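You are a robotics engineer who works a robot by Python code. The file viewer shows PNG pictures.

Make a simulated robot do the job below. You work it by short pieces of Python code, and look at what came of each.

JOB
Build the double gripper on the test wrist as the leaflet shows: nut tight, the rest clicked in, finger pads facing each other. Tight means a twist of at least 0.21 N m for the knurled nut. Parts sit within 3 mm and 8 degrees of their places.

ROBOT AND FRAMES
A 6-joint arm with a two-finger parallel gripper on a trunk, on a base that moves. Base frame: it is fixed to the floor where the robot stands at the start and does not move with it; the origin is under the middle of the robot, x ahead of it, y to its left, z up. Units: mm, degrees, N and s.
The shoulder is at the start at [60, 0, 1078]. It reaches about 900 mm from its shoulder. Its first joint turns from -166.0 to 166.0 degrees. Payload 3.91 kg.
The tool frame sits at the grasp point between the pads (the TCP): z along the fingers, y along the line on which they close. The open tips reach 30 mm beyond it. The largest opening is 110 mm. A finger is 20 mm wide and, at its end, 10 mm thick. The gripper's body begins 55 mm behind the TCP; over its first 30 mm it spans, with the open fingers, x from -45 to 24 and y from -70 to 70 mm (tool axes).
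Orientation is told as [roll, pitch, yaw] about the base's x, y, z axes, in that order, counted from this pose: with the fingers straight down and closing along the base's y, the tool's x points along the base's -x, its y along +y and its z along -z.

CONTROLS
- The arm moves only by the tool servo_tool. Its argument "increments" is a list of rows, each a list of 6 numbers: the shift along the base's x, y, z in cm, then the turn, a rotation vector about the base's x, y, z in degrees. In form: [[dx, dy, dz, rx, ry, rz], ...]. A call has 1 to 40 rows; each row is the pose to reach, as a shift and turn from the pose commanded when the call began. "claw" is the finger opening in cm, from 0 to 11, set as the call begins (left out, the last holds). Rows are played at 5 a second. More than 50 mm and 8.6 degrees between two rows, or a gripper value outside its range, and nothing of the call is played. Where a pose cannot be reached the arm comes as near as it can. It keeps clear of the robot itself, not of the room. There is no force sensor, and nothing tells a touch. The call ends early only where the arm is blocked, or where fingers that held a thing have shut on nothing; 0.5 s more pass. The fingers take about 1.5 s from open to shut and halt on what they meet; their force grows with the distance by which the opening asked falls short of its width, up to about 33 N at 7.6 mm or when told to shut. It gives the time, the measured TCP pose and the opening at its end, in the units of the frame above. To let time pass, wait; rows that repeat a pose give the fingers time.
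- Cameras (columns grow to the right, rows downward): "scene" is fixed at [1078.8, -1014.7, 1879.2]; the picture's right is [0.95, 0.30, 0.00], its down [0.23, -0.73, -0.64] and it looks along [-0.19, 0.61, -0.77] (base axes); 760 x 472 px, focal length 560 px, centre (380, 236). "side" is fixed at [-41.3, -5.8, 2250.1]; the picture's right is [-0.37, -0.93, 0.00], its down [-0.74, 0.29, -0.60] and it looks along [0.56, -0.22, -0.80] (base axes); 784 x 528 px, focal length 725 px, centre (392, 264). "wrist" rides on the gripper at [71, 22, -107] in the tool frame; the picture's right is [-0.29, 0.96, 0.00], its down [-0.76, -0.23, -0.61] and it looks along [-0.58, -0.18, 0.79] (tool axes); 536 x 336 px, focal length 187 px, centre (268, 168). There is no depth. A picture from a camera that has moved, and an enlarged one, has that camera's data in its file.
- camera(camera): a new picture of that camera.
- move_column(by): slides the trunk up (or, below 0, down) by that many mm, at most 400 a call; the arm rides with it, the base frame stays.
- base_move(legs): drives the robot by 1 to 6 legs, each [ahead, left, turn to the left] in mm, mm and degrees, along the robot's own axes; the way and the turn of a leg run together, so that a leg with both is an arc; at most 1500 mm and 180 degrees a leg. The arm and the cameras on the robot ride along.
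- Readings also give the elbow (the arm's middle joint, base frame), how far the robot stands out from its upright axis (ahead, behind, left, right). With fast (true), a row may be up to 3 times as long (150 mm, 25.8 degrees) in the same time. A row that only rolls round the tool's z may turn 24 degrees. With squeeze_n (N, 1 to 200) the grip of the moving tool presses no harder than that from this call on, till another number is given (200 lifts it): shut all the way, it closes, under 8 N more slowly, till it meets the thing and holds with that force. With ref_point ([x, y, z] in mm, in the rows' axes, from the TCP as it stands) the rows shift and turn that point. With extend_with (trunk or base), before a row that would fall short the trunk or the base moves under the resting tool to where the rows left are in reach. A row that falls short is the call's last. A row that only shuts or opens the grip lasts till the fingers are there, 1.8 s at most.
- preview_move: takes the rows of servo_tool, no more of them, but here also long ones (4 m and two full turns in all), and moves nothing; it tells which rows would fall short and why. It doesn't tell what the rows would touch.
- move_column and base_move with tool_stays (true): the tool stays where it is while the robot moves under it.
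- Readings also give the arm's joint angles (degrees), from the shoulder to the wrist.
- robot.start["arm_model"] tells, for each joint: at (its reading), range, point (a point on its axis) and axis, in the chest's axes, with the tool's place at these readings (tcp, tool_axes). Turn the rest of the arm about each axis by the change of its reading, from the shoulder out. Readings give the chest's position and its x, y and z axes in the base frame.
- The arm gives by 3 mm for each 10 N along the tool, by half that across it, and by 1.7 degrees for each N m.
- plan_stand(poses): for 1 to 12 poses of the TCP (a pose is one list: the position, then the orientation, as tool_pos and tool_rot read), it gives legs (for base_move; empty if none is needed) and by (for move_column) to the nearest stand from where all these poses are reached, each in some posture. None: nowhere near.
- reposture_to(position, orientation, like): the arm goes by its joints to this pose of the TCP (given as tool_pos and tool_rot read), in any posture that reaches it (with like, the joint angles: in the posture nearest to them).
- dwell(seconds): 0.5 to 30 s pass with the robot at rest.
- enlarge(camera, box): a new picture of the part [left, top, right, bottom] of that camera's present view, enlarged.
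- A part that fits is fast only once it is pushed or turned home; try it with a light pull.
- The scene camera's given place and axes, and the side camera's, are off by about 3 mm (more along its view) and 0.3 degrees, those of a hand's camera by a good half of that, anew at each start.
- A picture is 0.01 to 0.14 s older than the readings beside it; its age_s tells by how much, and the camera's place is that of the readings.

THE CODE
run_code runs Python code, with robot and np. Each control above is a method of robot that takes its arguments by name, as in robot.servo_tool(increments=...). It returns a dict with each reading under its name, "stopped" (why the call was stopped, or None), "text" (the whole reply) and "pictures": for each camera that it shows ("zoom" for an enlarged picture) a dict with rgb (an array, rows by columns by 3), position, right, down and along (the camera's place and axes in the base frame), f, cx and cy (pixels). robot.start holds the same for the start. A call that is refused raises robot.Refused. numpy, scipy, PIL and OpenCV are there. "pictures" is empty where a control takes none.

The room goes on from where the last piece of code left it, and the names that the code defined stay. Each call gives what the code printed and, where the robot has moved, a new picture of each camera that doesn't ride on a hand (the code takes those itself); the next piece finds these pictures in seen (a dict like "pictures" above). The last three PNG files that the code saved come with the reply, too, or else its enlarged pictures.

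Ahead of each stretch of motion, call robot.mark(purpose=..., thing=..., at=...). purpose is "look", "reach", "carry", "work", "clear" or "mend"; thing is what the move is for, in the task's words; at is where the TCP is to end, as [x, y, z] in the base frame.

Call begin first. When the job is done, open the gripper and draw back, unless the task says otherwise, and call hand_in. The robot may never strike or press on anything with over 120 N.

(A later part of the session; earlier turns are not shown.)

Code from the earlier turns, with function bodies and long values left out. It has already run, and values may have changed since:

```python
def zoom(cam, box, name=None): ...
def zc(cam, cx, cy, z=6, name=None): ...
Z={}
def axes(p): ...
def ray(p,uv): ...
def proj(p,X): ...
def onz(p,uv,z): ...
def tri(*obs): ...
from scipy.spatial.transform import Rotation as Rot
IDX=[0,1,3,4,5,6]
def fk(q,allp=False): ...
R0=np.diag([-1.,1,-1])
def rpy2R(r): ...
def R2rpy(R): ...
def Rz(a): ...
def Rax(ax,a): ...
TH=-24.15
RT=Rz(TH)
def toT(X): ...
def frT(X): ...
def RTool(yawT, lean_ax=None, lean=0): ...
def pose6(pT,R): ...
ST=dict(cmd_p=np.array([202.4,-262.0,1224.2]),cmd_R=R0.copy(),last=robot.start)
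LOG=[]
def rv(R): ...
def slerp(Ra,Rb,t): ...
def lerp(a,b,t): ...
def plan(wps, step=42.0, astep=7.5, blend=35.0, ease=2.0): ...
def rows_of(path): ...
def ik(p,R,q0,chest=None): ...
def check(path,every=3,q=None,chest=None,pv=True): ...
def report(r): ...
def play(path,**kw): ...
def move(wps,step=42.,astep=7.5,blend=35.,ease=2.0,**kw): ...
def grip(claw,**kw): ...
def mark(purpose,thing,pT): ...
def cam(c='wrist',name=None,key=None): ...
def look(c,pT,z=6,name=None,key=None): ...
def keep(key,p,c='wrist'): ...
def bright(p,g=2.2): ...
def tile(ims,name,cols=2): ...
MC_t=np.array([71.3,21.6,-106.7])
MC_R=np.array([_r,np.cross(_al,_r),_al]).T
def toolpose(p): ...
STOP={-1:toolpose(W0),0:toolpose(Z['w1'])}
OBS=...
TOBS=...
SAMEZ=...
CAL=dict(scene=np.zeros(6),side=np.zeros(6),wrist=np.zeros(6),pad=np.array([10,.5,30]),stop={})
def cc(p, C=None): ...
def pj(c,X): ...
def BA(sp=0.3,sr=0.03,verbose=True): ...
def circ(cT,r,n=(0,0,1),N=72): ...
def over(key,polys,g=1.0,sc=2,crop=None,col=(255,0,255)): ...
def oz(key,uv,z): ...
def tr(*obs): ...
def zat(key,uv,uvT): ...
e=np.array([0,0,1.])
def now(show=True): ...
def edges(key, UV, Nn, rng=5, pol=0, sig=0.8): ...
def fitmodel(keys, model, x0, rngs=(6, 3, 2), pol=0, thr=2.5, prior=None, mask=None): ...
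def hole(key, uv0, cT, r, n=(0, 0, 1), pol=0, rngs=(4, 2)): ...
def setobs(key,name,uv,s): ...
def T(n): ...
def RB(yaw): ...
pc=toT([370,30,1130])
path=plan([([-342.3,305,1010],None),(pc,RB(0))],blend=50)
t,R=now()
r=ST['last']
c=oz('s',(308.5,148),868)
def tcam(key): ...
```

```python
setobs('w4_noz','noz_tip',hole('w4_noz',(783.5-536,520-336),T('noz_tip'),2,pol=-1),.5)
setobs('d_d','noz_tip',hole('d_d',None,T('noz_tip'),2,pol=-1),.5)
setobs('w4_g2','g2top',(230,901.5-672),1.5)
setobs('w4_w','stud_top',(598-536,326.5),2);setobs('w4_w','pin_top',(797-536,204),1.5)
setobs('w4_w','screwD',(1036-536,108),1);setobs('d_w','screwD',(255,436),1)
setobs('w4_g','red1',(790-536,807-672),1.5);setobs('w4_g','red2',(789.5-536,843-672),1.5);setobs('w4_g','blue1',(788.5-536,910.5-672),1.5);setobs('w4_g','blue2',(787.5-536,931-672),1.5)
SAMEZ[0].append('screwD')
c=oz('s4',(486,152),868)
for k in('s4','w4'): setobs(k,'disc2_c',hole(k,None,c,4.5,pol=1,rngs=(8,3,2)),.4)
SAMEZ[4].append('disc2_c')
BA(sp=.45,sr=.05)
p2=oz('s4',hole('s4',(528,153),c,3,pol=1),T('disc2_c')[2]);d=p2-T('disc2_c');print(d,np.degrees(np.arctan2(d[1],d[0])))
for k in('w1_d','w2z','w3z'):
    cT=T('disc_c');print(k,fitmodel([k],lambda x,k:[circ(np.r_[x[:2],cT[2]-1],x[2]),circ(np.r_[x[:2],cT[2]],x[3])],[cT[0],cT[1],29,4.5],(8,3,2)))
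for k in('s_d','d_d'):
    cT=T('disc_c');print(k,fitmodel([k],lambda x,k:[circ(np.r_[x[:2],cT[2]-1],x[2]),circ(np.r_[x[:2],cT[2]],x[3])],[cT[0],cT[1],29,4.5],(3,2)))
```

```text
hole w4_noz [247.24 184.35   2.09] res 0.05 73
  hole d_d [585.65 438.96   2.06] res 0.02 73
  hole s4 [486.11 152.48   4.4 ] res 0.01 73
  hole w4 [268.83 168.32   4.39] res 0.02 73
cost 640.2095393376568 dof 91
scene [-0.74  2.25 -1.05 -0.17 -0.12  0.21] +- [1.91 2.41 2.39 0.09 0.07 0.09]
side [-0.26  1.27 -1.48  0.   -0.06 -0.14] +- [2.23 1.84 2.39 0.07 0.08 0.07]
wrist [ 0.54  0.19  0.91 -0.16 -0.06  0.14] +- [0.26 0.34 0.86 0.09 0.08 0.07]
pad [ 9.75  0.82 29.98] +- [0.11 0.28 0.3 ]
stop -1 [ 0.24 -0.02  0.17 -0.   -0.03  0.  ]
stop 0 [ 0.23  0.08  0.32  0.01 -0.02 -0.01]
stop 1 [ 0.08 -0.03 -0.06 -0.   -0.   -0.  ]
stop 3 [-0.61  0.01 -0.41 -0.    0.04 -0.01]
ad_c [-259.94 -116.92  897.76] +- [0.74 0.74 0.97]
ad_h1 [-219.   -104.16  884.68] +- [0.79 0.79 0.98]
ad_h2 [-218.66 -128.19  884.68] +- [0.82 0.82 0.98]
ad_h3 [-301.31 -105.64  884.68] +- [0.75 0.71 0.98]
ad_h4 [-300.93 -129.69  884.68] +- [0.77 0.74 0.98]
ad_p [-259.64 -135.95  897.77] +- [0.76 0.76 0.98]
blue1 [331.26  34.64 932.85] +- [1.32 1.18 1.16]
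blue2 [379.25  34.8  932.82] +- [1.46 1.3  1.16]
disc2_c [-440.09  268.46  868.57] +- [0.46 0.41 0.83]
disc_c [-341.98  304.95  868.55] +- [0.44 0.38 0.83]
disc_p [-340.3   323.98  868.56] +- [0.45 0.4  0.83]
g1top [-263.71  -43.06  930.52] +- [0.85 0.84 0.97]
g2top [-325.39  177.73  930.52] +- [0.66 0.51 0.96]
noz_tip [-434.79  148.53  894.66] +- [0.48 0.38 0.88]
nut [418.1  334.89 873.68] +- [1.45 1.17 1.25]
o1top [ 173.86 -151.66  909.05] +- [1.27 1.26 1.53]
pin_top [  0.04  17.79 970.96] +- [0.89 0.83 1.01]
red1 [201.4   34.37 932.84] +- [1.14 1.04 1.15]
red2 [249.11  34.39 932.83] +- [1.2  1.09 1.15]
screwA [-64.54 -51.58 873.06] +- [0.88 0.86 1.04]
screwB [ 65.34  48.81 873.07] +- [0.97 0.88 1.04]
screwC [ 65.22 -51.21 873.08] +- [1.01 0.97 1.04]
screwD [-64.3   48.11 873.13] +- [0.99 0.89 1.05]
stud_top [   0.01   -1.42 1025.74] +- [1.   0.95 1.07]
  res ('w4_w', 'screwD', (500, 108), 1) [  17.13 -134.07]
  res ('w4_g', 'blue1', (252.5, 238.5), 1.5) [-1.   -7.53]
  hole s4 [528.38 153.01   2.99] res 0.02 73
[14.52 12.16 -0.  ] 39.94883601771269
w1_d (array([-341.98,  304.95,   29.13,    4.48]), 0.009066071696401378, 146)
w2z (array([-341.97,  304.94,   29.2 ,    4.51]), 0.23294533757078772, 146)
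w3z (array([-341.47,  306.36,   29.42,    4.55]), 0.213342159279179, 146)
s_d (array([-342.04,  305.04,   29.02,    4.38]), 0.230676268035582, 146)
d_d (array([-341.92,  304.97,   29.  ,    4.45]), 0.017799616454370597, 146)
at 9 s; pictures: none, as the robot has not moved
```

```python
OBS[:]=[o for o in OBS if o[:2] not in(('w4_w','screwD'),('w4_g','blue1'))];setobs('w4_w','screwB',(500,108),1)
BA(sp=.45,sr=.05,verbose=['disc2_c','stud_top','pin_top'])
def now(show=True):
    p=cam('wrist');t,R=toolpose(p);STOP[len(LOG)-1]=(t,R);Z['W%d'%(len(LOG)-1)]=p
    r=ST['last'];t=(t+np.array(r['tool_pos']))/2;R=slerp(R,rpy2R(r['tool_rot']),.5)
    if show: print('  TCP',toT(t),'err',(t-ST['cmd_p'])@RT,'rot',rv(R@ST['cmd_R'].T)@RT,'tip',toT(t+30*R[:,2]))
    return toT(t),RT.T@R
def intool(key,XT):
    # a point found with a hand picture -> tool frame
    c=cc(Z[key]);tc=tcam(key);return tc['position']+((frT(XT)-c['position'])@c['R'])@tc['R'].T
def fromtool(key,x):
    c=cc(Z[key]);tc=tcam(key);return toT(c['position']+((np.asarray(x,float)-tc['position'])@tc['R'])@c['R'].T)
c=T('disc2_c')
mark('mend','yellow disc',[c[0],c[1],889.5])
move([([c[0],c[1],965],RTool(40)),([c[0],c[1],891.5],None)],step=30,claw=8.0);now()
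look('wrist',c,4.2,'a.png','w5')
x=fitmodel(['w5'],lambda x,k:[circ(x-1*e,29.1),circ(x,4.5)],c,(12,5,2));print(x,intool('w5',x[0]))
```

```text
cost 25.01010539663035 dof 89
scene [-1.19  3.16 -0.67 -0.14 -0.11  0.23] +- [1.92 2.49 2.4  0.1  0.07 0.08]
side [ 0.98  0.68 -0.8  -0.03 -0.1  -0.09] +- [2.19 1.83 2.4  0.07 0.08 0.07]
wrist [ 0.59  0.29  0.67 -0.14 -0.08  0.12] +- [0.25 0.34 0.86 0.08 0.08 0.07]
pad [ 9.76  0.9  29.98] +- [0.11 0.28 0.3 ]
stop -1 [ 0.28 -0.    0.13  0.01 -0.04 -0.  ]
stop 0 [ 0.24  0.07  0.29  0.01 -0.02 -0.01]
stop 1 [ 0.06 -0.09 -0.11 -0.01  0.   -0.  ]
stop 3 [-0.65  0.1  -0.25 -0.01  0.03  0.  ]
disc2_c [-440.12  268.43  868.57] +- [0.46 0.41 0.83]
pin_top [ -0.11  17.55 970.88] +- [0.89 0.83 1.01]
stud_top [  -0.08   -1.68 1025.83] +- [0.99 0.94 1.06]
#4 t=11.7 at [-441.6   266.78  892.8 ] err [-1.47 -1.65  1.3 ] rot [ 0.    0.   -0.05] w 80.1 q [-2.2, 48.9, 0.0, 82.0, 0.0, 49.0, -13.5] 
  TCP [-441.48  266.25  892.33] err [-1.35 -2.19  0.83] rot [-0.02 -0.04 -0.08] tip [-441.46  266.23  862.33]
(array([-439.89,  267.68,  869.14]), 0.2071266307838071, 146) [-2.38  0.6  22.73]
at 12 s; pictures: scene, side, a.png
```

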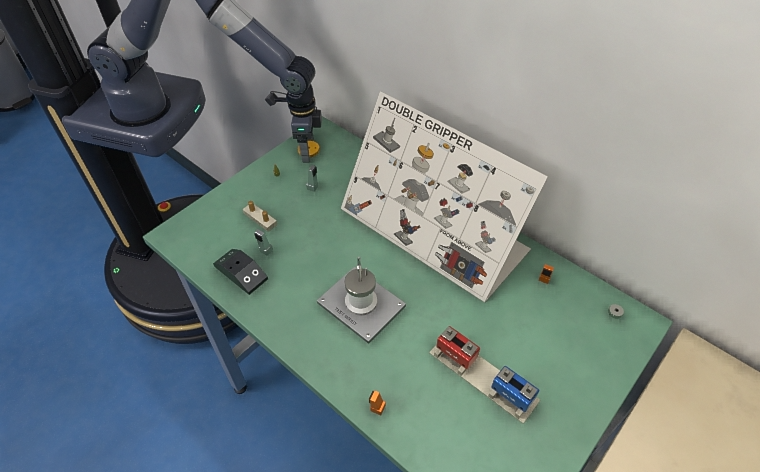

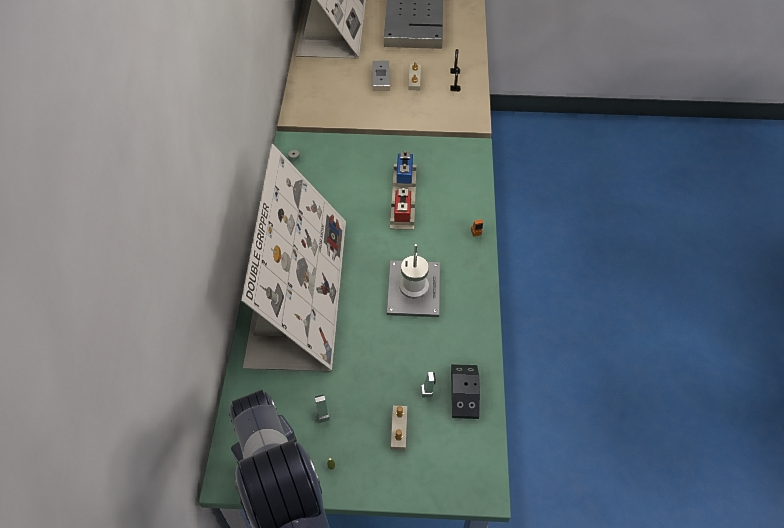

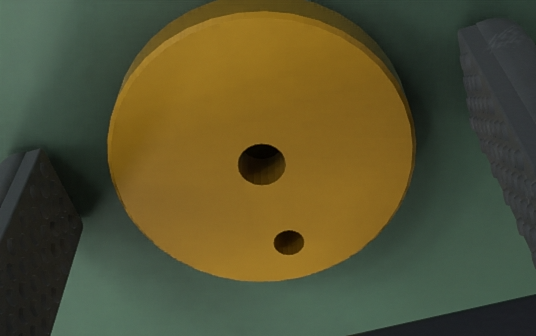

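```python
def cmdT(): return toT(ST['cmd_p'])
def tshift(v): return cmdT()+RT.T@ST['cmd_R']@np.array(v,float)
def wl(x,z=6,name=None,key=None):
    # enlarged hand picture round a point of the tool frame
    Z['_']=cam('wrist');uv=pj(tcam('_'),np.array(x,float));return keep(key or '_',zc('wrist',float(uv[0]),float(uv[1]),z,name))
def discfit(key,x0=(0,0,21)):
    def m(x,k):
        n=np.array([x[3],x[4],100.]);n/=np.linalg.norm(n)
        return [fromtool(k,P) for P in(circ(x[:3]+n,29.1,n),circ(x[:3],4.5,n))]
    return fitmodel([key],m,list(x0)+[0,0],(10,4,2),prior=np.array([10,10,10,.5,.5]))
move([(tshift([-2.4,0.6,2.0]),None)],claw=6.8);now()
wl([0,0,22],4.2,None,'w6');print(discfit('w6'))
grip(0,squeeze_n=18);now();wl([0,0,22],4.2,None,'w7');print(discfit('w7'))
move([(cmdT()+25*e,None)],step=20);now();wl([0,0,22],4.2,None,'w8');print(discfit('w8'))
tile([bright(Z[k],1.5) for k in('w6','w7','w8')],'a.png');look('scene',cmdT()-20*e,6,'b.png');
```

```text
#5 t=12.4 at [-440.51  269.24  890.2 ] err [-1.84 -1.2   0.7 ] rot [ 0.    0.   -0.05] w 67.9 q [-2.4, 49.4, 0.0, 81.4, 0.0, 49.1, -13.4] 
  TCP [-439.78  268.67  890.17] err [-1.11 -1.77  0.67] rot [-0.   -0.02 -0.06] tip [-439.77  268.67  860.17]
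(array([ 0.13,  0.26, 20.93,  0.06, -0.12]), 0.19923479906552416, 151)
#6 t=13.4 at [-440.76  269.57  890.2 ] err [-2.09 -0.87  0.7 ] rot [ 0.    0.   -0.05] w 57.1 q [-2.4, 49.4, 0.0, 81.4, 0.0, 49.2, -13.4] 
  TCP [-440.06  269.06  890.14] err [-1.39 -1.38  0.64] rot [-0.    0.   -0.06] tip [-440.06  269.05  860.14]
(array([ 0.06, -0.13, 21.07, -0.17, -0.29]), 0.18359369197552275, 151)
#7 t=14.4 at [-439.23  270.8   914.1 ] err [-0.56  0.36 -0.4 ] rot [-0.06  0.08 -0.05] w 56.8 q [-2.4, 46.9, 0.0, 80.7, 0.0, 52.5, -13.4] 
  TCP [-439.23  270.37  913.97] err [-0.56 -0.07 -0.53] rot [-0.05  0.1  -0.04] tip [-439.28  270.34  883.97]
(array([ 0.01, -0.14, 21.22, -0.35, -0.1 ]), 0.2206461239094108, 151)
at 14 s; pictures: scene, side, a.png, b.png
```

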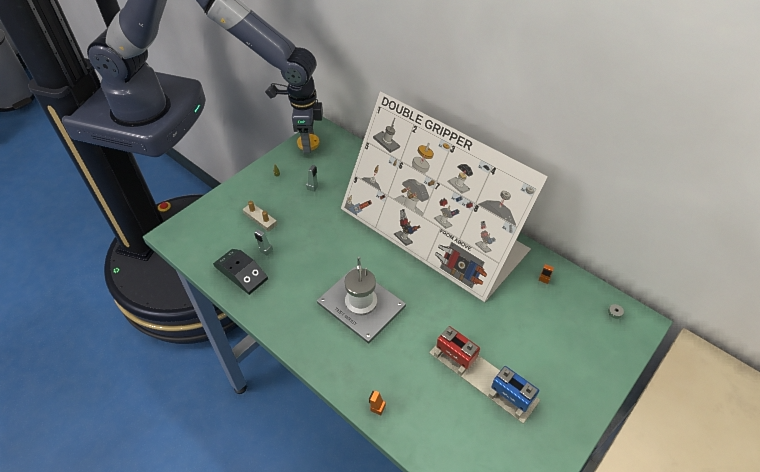

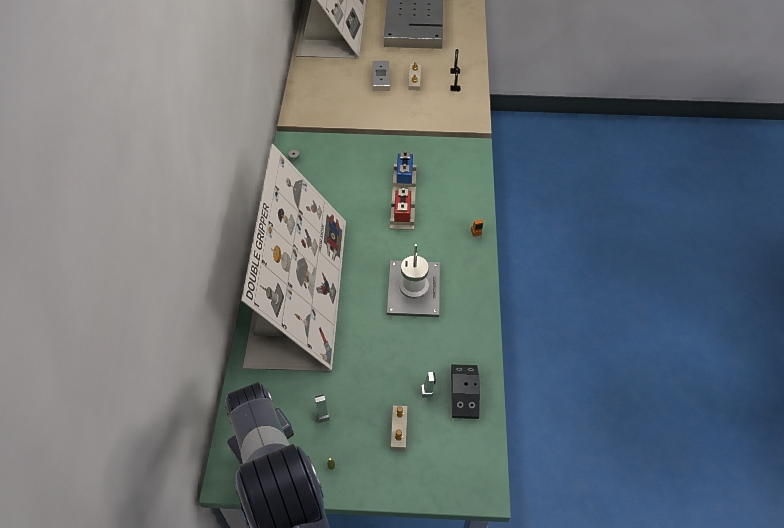

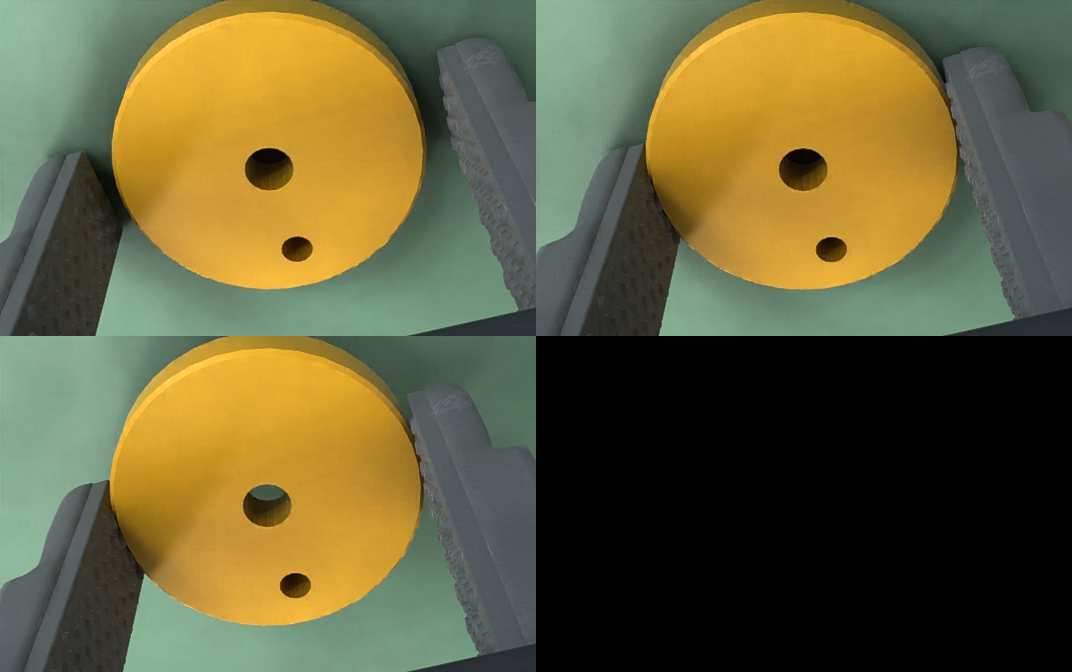

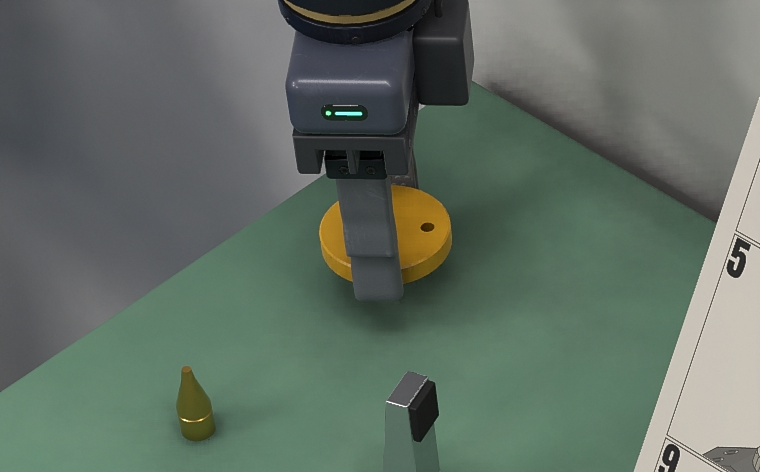

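```python
mark('carry','yellow disc',[0,-1,980])
move([([-440,268,1110],RB(0))],step=32,ease=3);now();wl([0,0,22],4.2,'a.png','w9');print(discfit('w9'))
def leg(a,b):
    th=np.radians(b[2]-a[2]);d=Rz(-a[2])[:2,:2]@(np.array(b[:2])-np.array(a[:2]))
    if abs(th)>1e-6:
        V=np.array([[np.sin(th),-(1-np.cos(th))],[1-np.cos(th),np.sin(th)]])/th;d=np.linalg.solve(V,d)
    return [float(d[0]),float(d[1]),float(b[2]-a[2])]
def simleg(a,l,n=50):
    p=np.array(a[:2],float);h=a[2];out=[]
    for i in range(n):
        p=p+Rz(h+l[2]/n/2)[:2,:2]@np.array(l[:2])/n;h+=l[2]/n;out.append(np.r_[p,h])
    return np.array(out)
S=list(toT([0,0,0])[:2])+[24.15];W1=[-660,-490,62];W2=[100,-465,90]
legs=[leg(S,W1),leg(W1,W2)];print(legs)
pp=np.r_[simleg(S,legs[0]),simleg(W1,legs[1])]
print(np.linalg.norm(pp[:,:2]-[-469,-149],axis=1).min(),np.linalg.norm(pp[:,:2]-[-515,-200],axis=1).min(),pp[:,1].min())
print([oz('d',uv,858) for uv in[(491,138),(497,270),(505,420)]],oz('s',(410,471),858),oz('s_o',(170,318),858))
for p in pp[::8]: print(p,p[:2]+(Rz(p[2])@ST['cmd_p'])[:2])
```

```text
#8 t=16.8 at [-440.24  268.16 1110.6 ] err [-0.24  0.16  0.6 ] rot [0.18 0.08 0.2 ] w 56.8 q [-2.2, 31.6, 0.0, 68.3, 0.2, 80.1, 2.0] 
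  TCP [-440.17  267.82 1110.3 ] err [-0.17 -0.18  0.3 ] rot [0.23 0.06 0.12] tip [-440.2   267.94 1080.3 ]
(array([-0.04, -0.16, 21.33, -1.09, -0.25]), 0.23754007400726235, 151)
[[-152.61313216222328, -574.1462464742666, 37.85], [210.20349891544117, -738.7055293166471, 28.0]]
367.97969687928406 304.1709665658376 -524.997904632482
[array([ 520.78, -197.8 ,  858.  ]), array([  67.2 , -197.56,  858.  ]), array([-318.51, -199.79,  858.  ])] [ 296.32 -198.12  858.  ] [ 136.35 -200.76  858.  ]
[-933.57   12.44   24.91] [-441.27  262.81]
[-912.12  -80.12   30.96] [-448.98  220.8 ]
[-881.02 -169.9    37.02] [-452.22  178.2 ]
[-840.63 -255.89   43.07] [-450.94  135.5 ]
[-791.39 -337.14   49.13] [-445.17   93.18]
[-733.85 -412.75   55.19] [-434.96   51.7 ]
[-668.65 -481.86   61.24] [-420.43   11.53]
[-554.18 -508.96   65.92] [-347.02    3.03]
[-431.99 -521.7    70.4 ] [-265.45    4.9 ]
[-309.18 -524.87   74.88] [-184.28   13.13]
[-186.49 -518.43   79.36] [-104.     27.68]
[ -64.68 -502.43   83.84] [-25.1   48.46]
[  55.5  -476.96   88.32] [51.93 75.34]
at 17 s; pictures: scene, side, a.png
```

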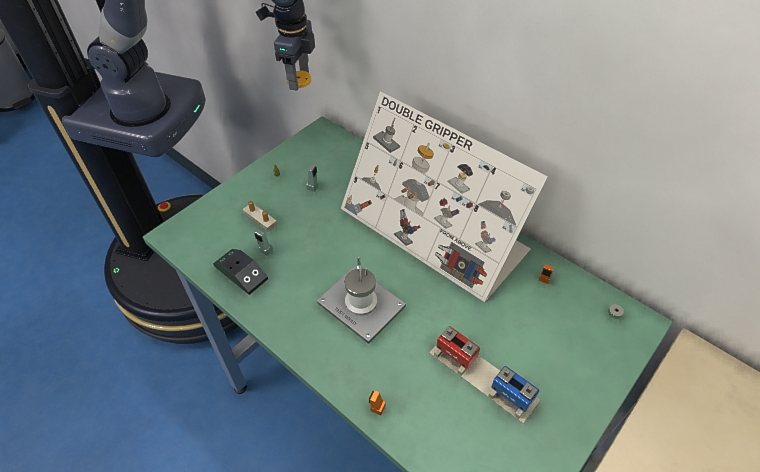

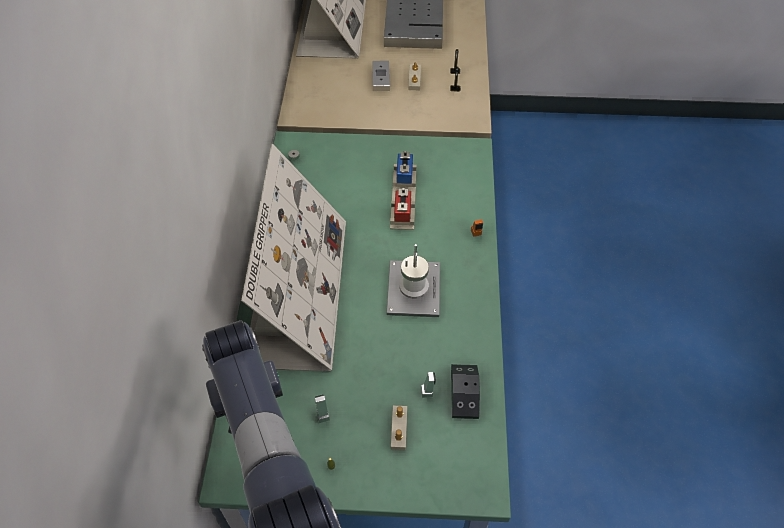

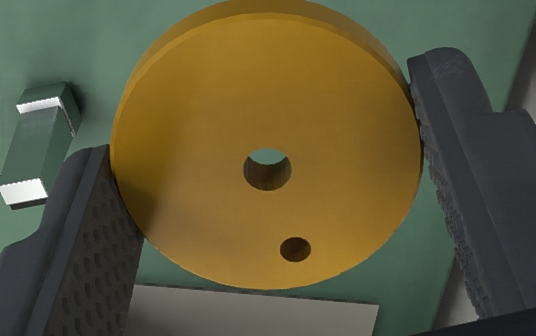

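```python
W1=[-660,-490,62];W2=[20,-475,90]
legs=[leg(S,W1),leg(W1,W2)]
r=robot.base_move(legs=legs);print(r['text']);report(r)
t,R=now();print('base',toT(r['robot x, y, heading'][:2]+[0]),r['robot x, y, heading'][2]-TH,toT(r['chest position']))
wl([0,0,22],4.2,None,'w10');print(discfit('w10'))
cam('wrist','a.png');look('wrist',[0,0,990],4,'b.png','w10_w');look('scene',t-20*e,6,'c.png','s10');look('side',t-20*e,6,None,'d10');
```

```text
time_s: 23.5
tool_pos: [873.8, -331.4, 1110.5]
tool_rot: [0.3, 0.0, 67.7]
gripper_width: 56.8
joint angles: [-2.1, 31.6, 0.0, 68.5, 0.3, 79.9, 1.9]
elbow: [758.9, -637.3, 1404.2]
trunk travel left (down, up): [-518.0, 72.0]
robot x, y, heading: [677.3, -846.7, 67.2]
stands out: [596.0, 296.0, 296.0, 296.0]
chest position: [681.1, -846.7, 1078.7]
chest axes: [[0.3826, 0.9239, -0.0009], [-0.9239, 0.3826, 0.0001], [0.0004, 0.0008, 1.0]]
#9 t=23.5 at [  -2.66   79.25 1110.5 ] err [ 437.34 -188.75    0.5 ] rot [ 0.17  0.27 67.7 ] w 56.8 q [-2.1, 31.6, 0.0, 68.5, 0.3, 79.9, 1.9] 
  TCP [  -2.91   79.12 1110.29] err [ 437.09 -188.88    0.29] rot [ 0.13  0.25 67.64] tip [  -3.04   79.11 1080.29]
base [  28.87 -471.34    0.  ] 91.35 [  32.33 -469.79 1078.7 ]
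(array([ 0.02, -0.13, 21.21, -0.07, -0.06]), 0.20504983721164463, 151)
at 24 s; pictures: scene, side, a.png, b.png, c.png
```

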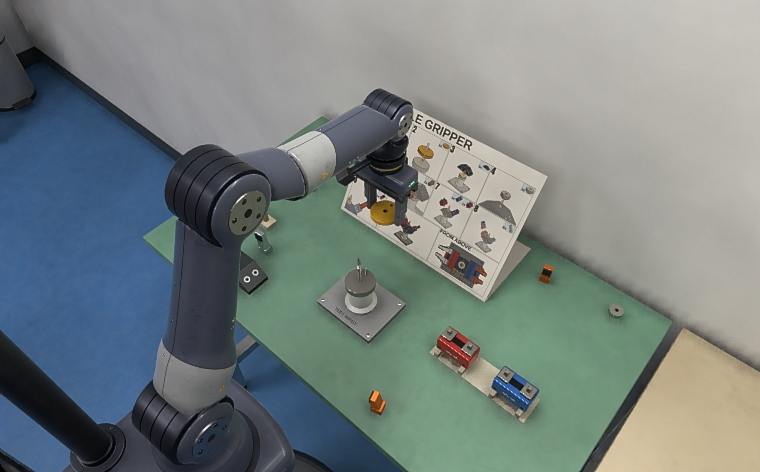

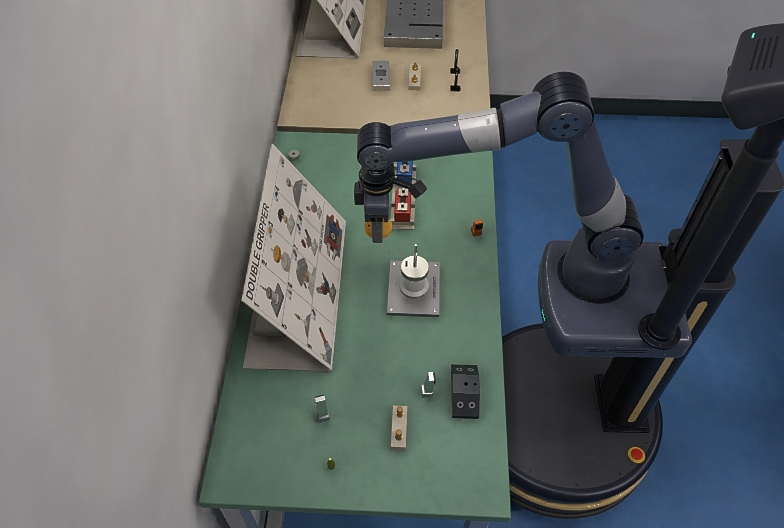

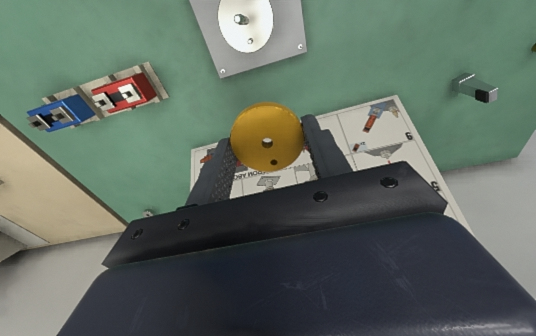

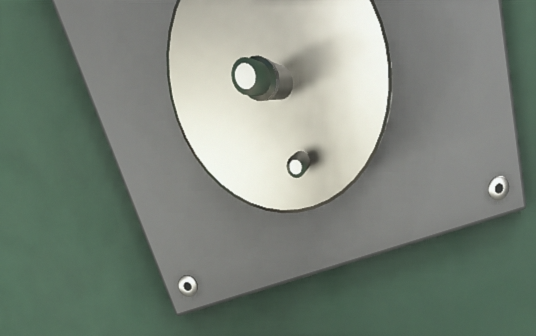

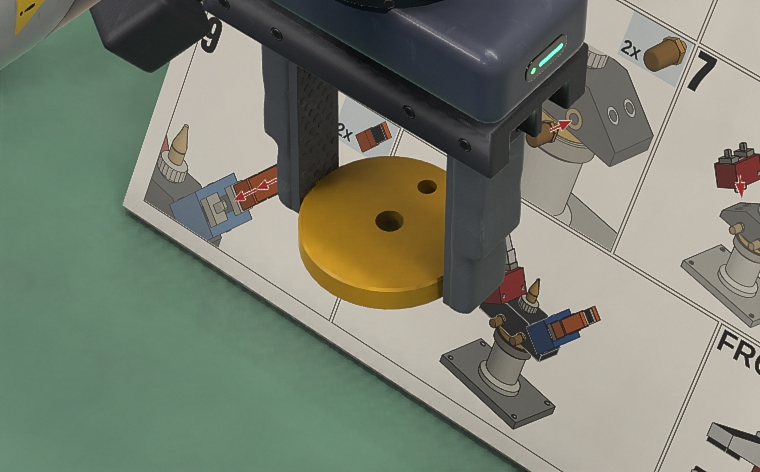

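```python
look('wrist',[0,8,990],6,None,'w10_w6');look('wrist',[225,34,925],6,None,'w10_r');look('wrist',[355,34,925],6,None,'w10_b');look('wrist',[-325,177,900],6,None,'w10_g2')
setobs('w10_w','stud_top',hole('w10_w',(244.5,76),T('stud_top'),2.1,pol=-1),.4)
setobs('w10_w','pin_top',hole('w10_w',(295.5,167),T('pin_top'),1.7,pol=-1),.4)
setobs('d_w','stud_top',hole('d_w',None,T('stud_top'),2.1,pol=-1,rngs=(2,1.5)),.5)
setobs('d_w','pin_top',hole('d_w',None,T('pin_top'),1.7,pol=-1,rngs=(2,1.5)),.5)
setobs('w10_w','screwB',(187,286),.8);setobs('w10_w','screwD',(499,188),.8)
c=np.array([-3,79,1089.])
setobs('s10','held9_c',hole('s10',(389,221),c,4.5,pol=1),.4);setobs('s10','held9_p',hole('s10',(427,187),c,3,pol=1),.4)
setobs('w10','held9_c',hole('w10',(267,170),c,4.5,pol=0),.4);setobs('w10','held9_p',hole('w10',(295.5,250),c+[0,19,0],3,pol=1),.4)
TOBS+=[('s10',(1,-1,56.7),(443.5,304),2)]
BA(sp=.45,sr=.05)
s=T('stud_top')
x=fitmodel(['s_w','d_w','w10_w'],lambda x,k:[circ(x[:3],x[3])],[s[0],s[1],948,28.5],(6,3,2));print(x)
print('platform',oz('d',(541,275),913),oz('d',(546,243),913))
tile([bright(Z[k],1.2) for k in('w10_w6','w10_r','w10_b','w10_g2')],'a.png')
M=[circ([s[0],s[1],z],r_) for z,r_ in((948.8,28),(948.8,3.5),(s[2],2.1),(s[2]-1,3),(1004,3.8),(995,3.8))]
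tile([over('s_w',M,sc=3,crop=(270,0,490,250)),over('d_w',M,sc=3,crop=(290,30,510,280))],'b.png')
```

```text
hole w10_w [245.34  76.16   2.07] res 0.01 73
  hole w10_w [295.68 167.05   1.68] res 0.02 73
  hole d_w [402.93  55.2    2.1 ] res 0.02 73
  hole d_w [347.5  145.48   1.61] res 0.20 73
  hole s10 [389.48 221.05   4.46] res 0.03 73
  hole s10 [427.17 186.87   3.04] res 0.02 73
  hole w10 [267.19 169.86   4.54] res 0.21 73
  hole w10 [295.44 249.85   3.09] res 0.02 73
cost 27.728958820162937 dof 101
scene [-2.16  1.93 -0.65 -0.18 -0.08  0.25] +- [1.41 1.51 1.69 0.07 0.06 0.07]
side [ 0.32  1.04 -0.92 -0.02 -0.07 -0.08] +- [1.95 1.72 1.72 0.06 0.07 0.05]
wrist [ 0.61  0.27  0.27 -0.17 -0.08  0.14] +- [0.22 0.29 0.69 0.07 0.07 0.06]
pad [ 9.79  1.03 29.99] +- [0.11 0.22 0.3 ]
stop -1 [ 0.23  0.01  0.08  0.01 -0.03 -0.  ]
stop 0 [ 0.17  0.01  0.37  0.   -0.02 -0.01]
stop 1 [ 0.06 -0.11 -0.12 -0.01  0.   -0.  ]
stop 3 [-0.66  0.05 -0.24 -0.02  0.03 -0.01]
stop 9 [ 0.14  0.07 -0.04  0.02 -0.    0.01]
ad_c [-260.5  -117.04  898.17] +- [0.53 0.5  0.7 ]
ad_h1 [-219.59 -104.31  885.13] +- [0.59 0.57 0.71]
ad_h2 [-219.27 -128.32  885.13] +- [0.6  0.58 0.71]
ad_h3 [-301.8  -105.74  885.14] +- [0.58 0.52 0.71]
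ad_h4 [-301.45 -129.78  885.13] +- [0.59 0.54 0.71]
ad_p [-260.22 -136.04  898.18] +- [0.55 0.52 0.7 ]
blue1 [330.31  33.77 933.34] +- [0.81 0.86 0.85]
blue2 [378.5   34.05 933.35] +- [0.97 0.96 0.85]
disc2_c [-440.16  268.28  869.  ] +- [0.42 0.38 0.73]
disc_c [-342.07  304.64  868.98] +- [0.36 0.34 0.73]
disc_p [-340.39  323.68  868.99] +- [0.37 0.35 0.72]
g1top [-264.2   -43.25  931.07] +- [0.71 0.7  0.81]
g2top [-325.47  177.45  931.06] +- [0.58 0.46 0.81]
held9_c [  -3.15   78.67 1089.65] +- [0.45 0.47 0.75]
held9_p [  -3.73   97.75 1089.66] +- [0.45 0.5  0.75]
noz_tip [-434.98  148.29  895.28] +- [0.42 0.34 0.75]
nut [417.55 334.03 873.92] +- [0.93 0.87 1.05]
o1top [ 172.93 -152.08  909.26] +- [0.87 0.93 1.29]
pin_top [ -0.5   17.31 971.63] +- [0.49 0.51 0.73]
red1 [200.67  33.75 933.36] +- [0.7  0.74 0.85]
red2 [248.35  33.74 933.35] +- [0.73 0.77 0.85]
screwA [-65.19 -51.82 872.98] +- [0.58 0.61 0.73]
screwB [ 64.77  48.29 872.98] +- [0.58 0.62 0.73]
screwC [ 64.48 -51.53 873.  ] +- [0.65 0.69 0.74]
screwD [-65.31  48.28 872.99] +- [0.55 0.57 0.74]
stud_top [  -0.6    -1.71 1026.52] +- [0.48 0.49 0.79]
(array([ -0.46,  -1.66, 949.69,  30.55]), 0.2109148703728052, 194)
platform [  16.94 -289.7   913.  ] [ 111.29 -308.37  913.  ]
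at 24 s; pictures: a.png, b.png
```

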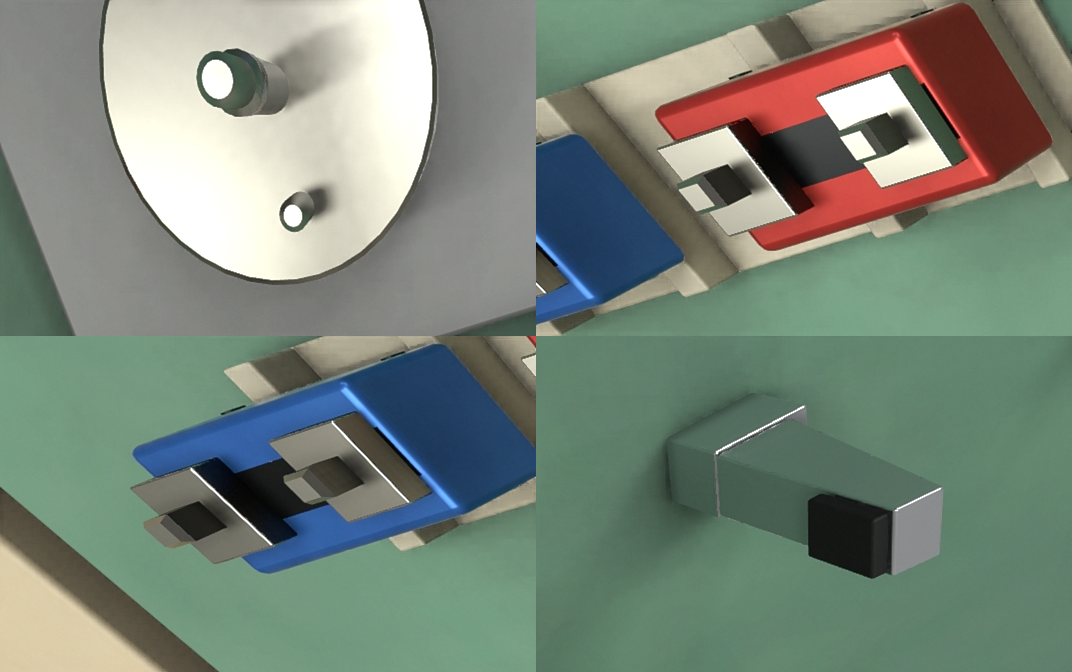

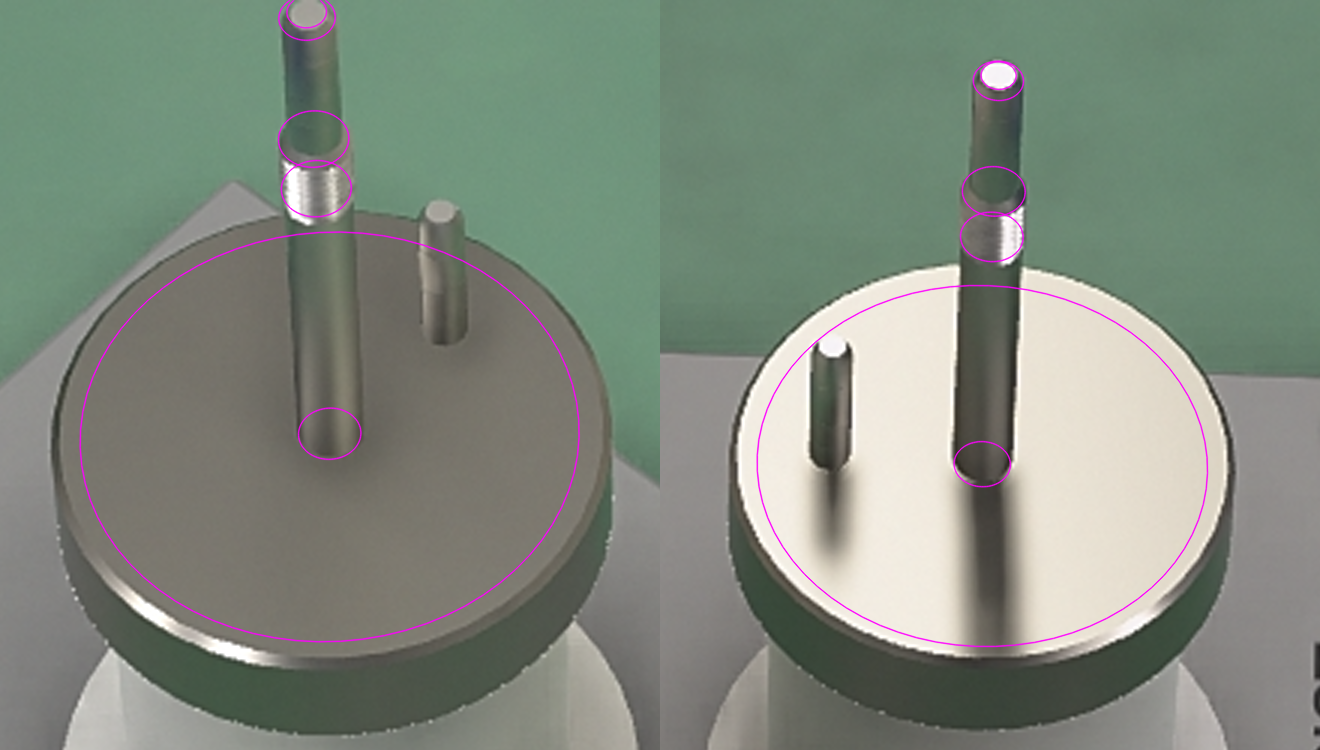

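```python
def seg(a,b,n=20,m=.08): return np.array(a,float)+np.linspace(m,1-m,n)[:,None]*(np.array(b,float)-np.array(a,float))
for nm,a,b in (('t1',(289,359),(637,100)),('t2',(403,267),(482,97)),('t3',(326,206),(483,211)),('t4',(210,296),(642,215)),('e1',(371,459),(627,43)),('e2',(486,365),(474,39)),('e3',(274,198),(476,347)),('e4',(159,287),(639,352))):
    X,er=tr(('s_ad',a),('d_ad',b));print(nm,X-T('ad_c'),er)
def onplane(key,uv,p0,n):
    o,d=ray(cc(Z[key]),uv);o=toT(o);d=d@RT;return o+d*((np.array(p0)-o)@n)/(d@n)
adn=Rz(0.9)@np.array([0,1,0.])
for uv in((116,114.5),(139,242)): print('port',onplane('w4_ad',uv,T('ad_c')+27*adn,adn)-T('ad_c'))
print('sil',tr(('s_sil',(289,132)),('d_ad',(156,441)),('w4_sil',(238,455-336))),tr(('s_sil',(400,214)),('d_ad',(163,303)),('w4_sil',(234,610-336))))
print('block',tr(('s_sil',(422,338)),('d_ad',(207,289))),tr(('s_sil',(495,281)),('d_ad',(122,286))))
chest=(frT([100,-408,1078]),RT@Rz(90))
def tq(name,pT,R,q0=(0,20,0,80,0,70,0)):
    q,er=ik(frT(pT),R,q0,chest);print(name,np.round(q[IDX]),round(er,1))
ux=np.array([1.,0,0]);uy=np.array([0,1.,0])
tq('stud',[0,0,980],RTool(90));tq('studhi',[0,0,1100],RTool(90))
for sg in(-1,1):
    n=Rax(uy,sg*35)@e
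    for d in(40,150):
        for y in(0,90,180): tq('side%d %d yaw%d'%(sg,d,y),np.array([41*sg,0,985])+n*d,RTool(y,uy,sg*35),(0,20,0,80,0,70,90-y))
for a in(30,45,60): tq('sil%d'%a,[19,-60,990],RTool(90,ux,a),(0,0,0,140,0,20,0))
tq('o1',[173,-152,900],RTool(90));tq('g2',[-325,177,920],RTool(90));tq('o2',[261,318,900],RTool(90))
```

```text
t1 [ 22.82 -26.67   0.27] [0.24 0.24]
t2 [21.58 27.36 -0.1 ] [0.34 0.34]
t3 [-22.1   27.18  -0.45] [0.48 0.48]
t4 [-21.18 -27.41  -0.14] [0.26 0.26]
e1 [ 60.31 -26.63 -26.8 ] [0.11 0.11]
e2 [ 59.68  28.29 -27.47] [0.27 0.27]
e3 [-60.29  27.32 -27.13] [0.07 0.07]
e4 [-59.36 -28.32 -27.12] [0.02 0.02]
port [-19.46  26.7  -28.6 ]
port [ 20.69  27.33 -28.49]
sil (array([-375.27,   17.7 ,  902.73]), array([0.51, 0.72, 1.15])) (array([-325.17,   17.69,  902.69]), array([0.34, 0.27, 0.55]))
block (array([-305.4 ,    3.25,  874.69]), array([0.09, 0.09])) (array([-305.8 ,   32.48,  874.79]), array([0.01, 0.01]))
stud [-16.  24. 105.  -0.  50.  16.] 0.0
studhi [-16.  13.  95.  -0.  72.  16.] 0.0
side-1 40 yaw0 [-39.  35.  88. -27.  82. 139.] 0.0
side-1 40 yaw90 [-39.  35.  88. -27.  82.  49.] 0.0
side-1 40 yaw180 [-39.  35.  88. -27.  82. -41.] 0.0
side-1 150 yaw0 [-45.  33.  73. -24.  99. 136.] 0.0
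side-1 150 yaw90 [-45.  33.  73. -24.  99.  46.] 0.0
side-1 150 yaw180 [-45.  33.  73. -24.  99. -44.] 0.0
side1 40 yaw0 [ 13.  24. 106.  38.  65.  56.] 0.0
side1 40 yaw90 [ 13.  24. 106.  38.  65. -34.] 0.0
side1 40 yaw180 [  13.   24.  106.   38.   65. -124.] 0.0
side1 150 yaw0 [23. 17. 96. 32. 83. 59.] 0.0
side1 150 yaw90 [ 23.  17.  96.  32.  83. -31.] 0.0
side1 150 yaw180 [  23.   17.   96.   32.   83. -121.] 0.0
sil30 [-24.   6. 134. -44.  17.  63.] 0.0
sil45 [ -30.    9.  142. -118.   23.  142.] 0.0
sil60 [-36.  21. 148.  41. -52.  -8.] 0.0
o1 [ 20.  22. 136.  -0.  22. -20.] 0.0
g2 [-39.  76.  21.  -0.  83.  39.] 0.0
o2 [ 14.  80.  15.  -0.  84. -14.] 0.0
at 24 s; pictures: none, as the robot has not moved
```

```python
def basepose():
    r=ST['last'];c=toT(r['chest position']);a=r['chest axes'][0];return [c[0],c[1],np.degrees(np.arctan2(a[1],a[0]))-TH]
def resync():
    t,R=now(False);ST['cmd_p']=frT(t);ST['cmd_R']=RT@R
l=leg(basepose(),[100,-408,90]);print(l)
r=robot.base_move(legs=[l],tool_stays=True);print(r['text']);report(r);resync();print(basepose(),cmdT())
cam('wrist','a.png');look('wrist',[0,8,990],6,'b.png','w11_w');
```

```text
[60.807249730612604, -68.55452331452825, -1.6548652784837543]
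time_s: 26.1
tool_pos: [872.4, -331.4, 1111.1]
tool_rot: [0.2, 0.3, 67.6]
gripper_width: 56.8
joint angles: [-13.3, 24.1, 0.0, 79.4, 0.3, 76.8, 11.6]
elbow: [816.8, -646.5, 1421.8]
trunk travel left (down, up): [-518.0, 72.0]
robot x, y, heading: [764.3, -821.1, 66.0]
stands out: [536.0, 296.0, 296.0, 296.0]
chest position: [765.7, -820.0, 1077.6]
chest axes: [[0.4089, 0.9126, -0.0007], [-0.9126, 0.4089, -0.0007], [-0.0004, 0.0009, 1.0]]
#10 t=26.1 at [  -3.93   78.68 1111.1 ] err [ 436.07 -189.32    1.1 ] rot [-0.16  0.35 67.6 ] w 56.8 q [-13.3, 24.1, 0.0, 79.4, 0.3, 76.8, 11.6] 
[np.float64(98.60499778920611), np.float64(-410.8134666865129), np.float64(90.01473414517957)] [  -4.05   78.04 1110.63]
at 26 s; pictures: scene, side, a.png, b.png
```

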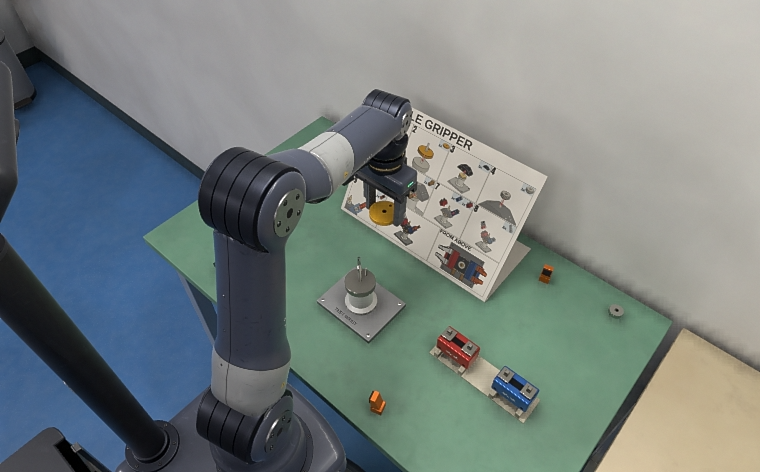

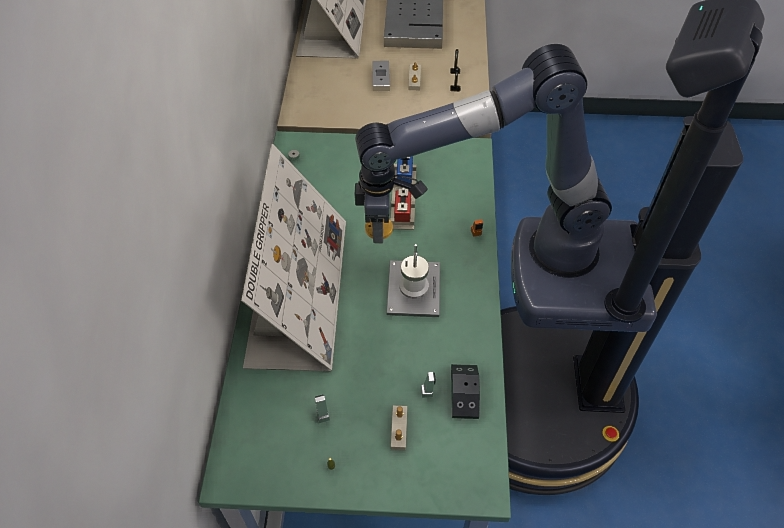

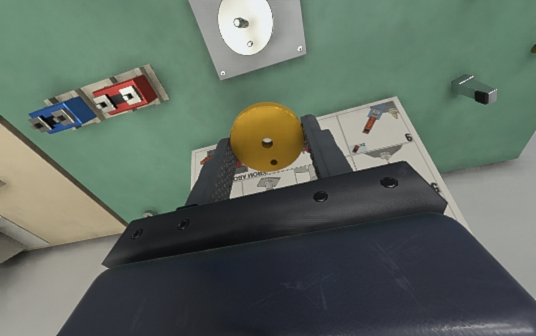

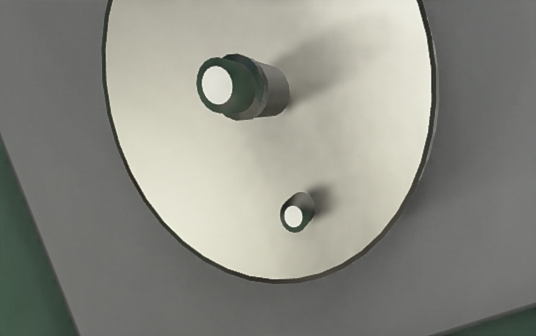

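```python
setobs('w11_w','stud_top',hole('w11_w',None,T('stud_top'),2.1,pol=-1,rngs=(8,3)),.5)
setobs('w11_w','pin_top',hole('w11_w',None,T('pin_top'),1.7,pol=-1,rngs=(6,3)),.5)
SU=T('stud_top')
move([([SU[0],SU[1],1085],RTool(90)),([SU[0],SU[1],1061.5],None)],step=25);t,R=now()
wl([0,0,22],4.2,None,'w12');print(discfit('w12'))
look('scene',SU,6,'a.png','s12')
c=SU+[0,0,14]
a=hole('s12',None,c,4.5,pol=1,rngs=(8,3));b=hole('s12',None,c+[0,19,0],3,pol=1,rngs=(6,3))
print(oz('s12',a,t[2]-21.1),oz('s12',b,t[2]-21.1),tr(('s12',a),('w12',hole('w12',(267,170),c,4.5))))
for n in 'ABCD': look('wrist',T('screw'+n),6,None,'w12'+n)
tile([over('w12'+n,[T('screw'+n)],1.2,1) for n in 'ABCD']+[Z['w12']['rgb'],cam()['rgb']],'b.png')
```

```text
hole w11_w [217.21  85.41   2.05] res 0.03 73
  hole w11_w [293.39 216.58   1.67] res 0.03 73
#11 t=27.9 at [  -2.29   -2.23 1060.9 ] err [-1.69 -0.52 -0.6 ] rot [-0.1   0.1  -0.05] w 56.8 q [-15.9, 15.9, 0.0, 99.2, 0.2, 65.0, 15.8] 
  TCP [  -1.73   -2.38 1060.85] err [-1.13 -0.67 -0.65] rot [-0.11  0.13 -0.01] tip [  -1.8    -2.43 1030.85]
(array([ 0.1 , -0.11, 20.98, -0.77, -0.02]), 0.1836386318274729, 151)
  hole s12 [385.9  194.22   4.41] res 0.14 73
  hole s12 [426.39 159.13   3.05] res 0.18 63
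  hole w12 [267.5  170.51   4.53] res 0.21 73
[  -1.92   -2.63 1039.75] [  -1.82   16.27 1039.75] (array([  -1.31,   -3.23, 1040.83]), array([0.01, 0.01]))
at 28 s; pictures: scene, side, a.png, b.png
```

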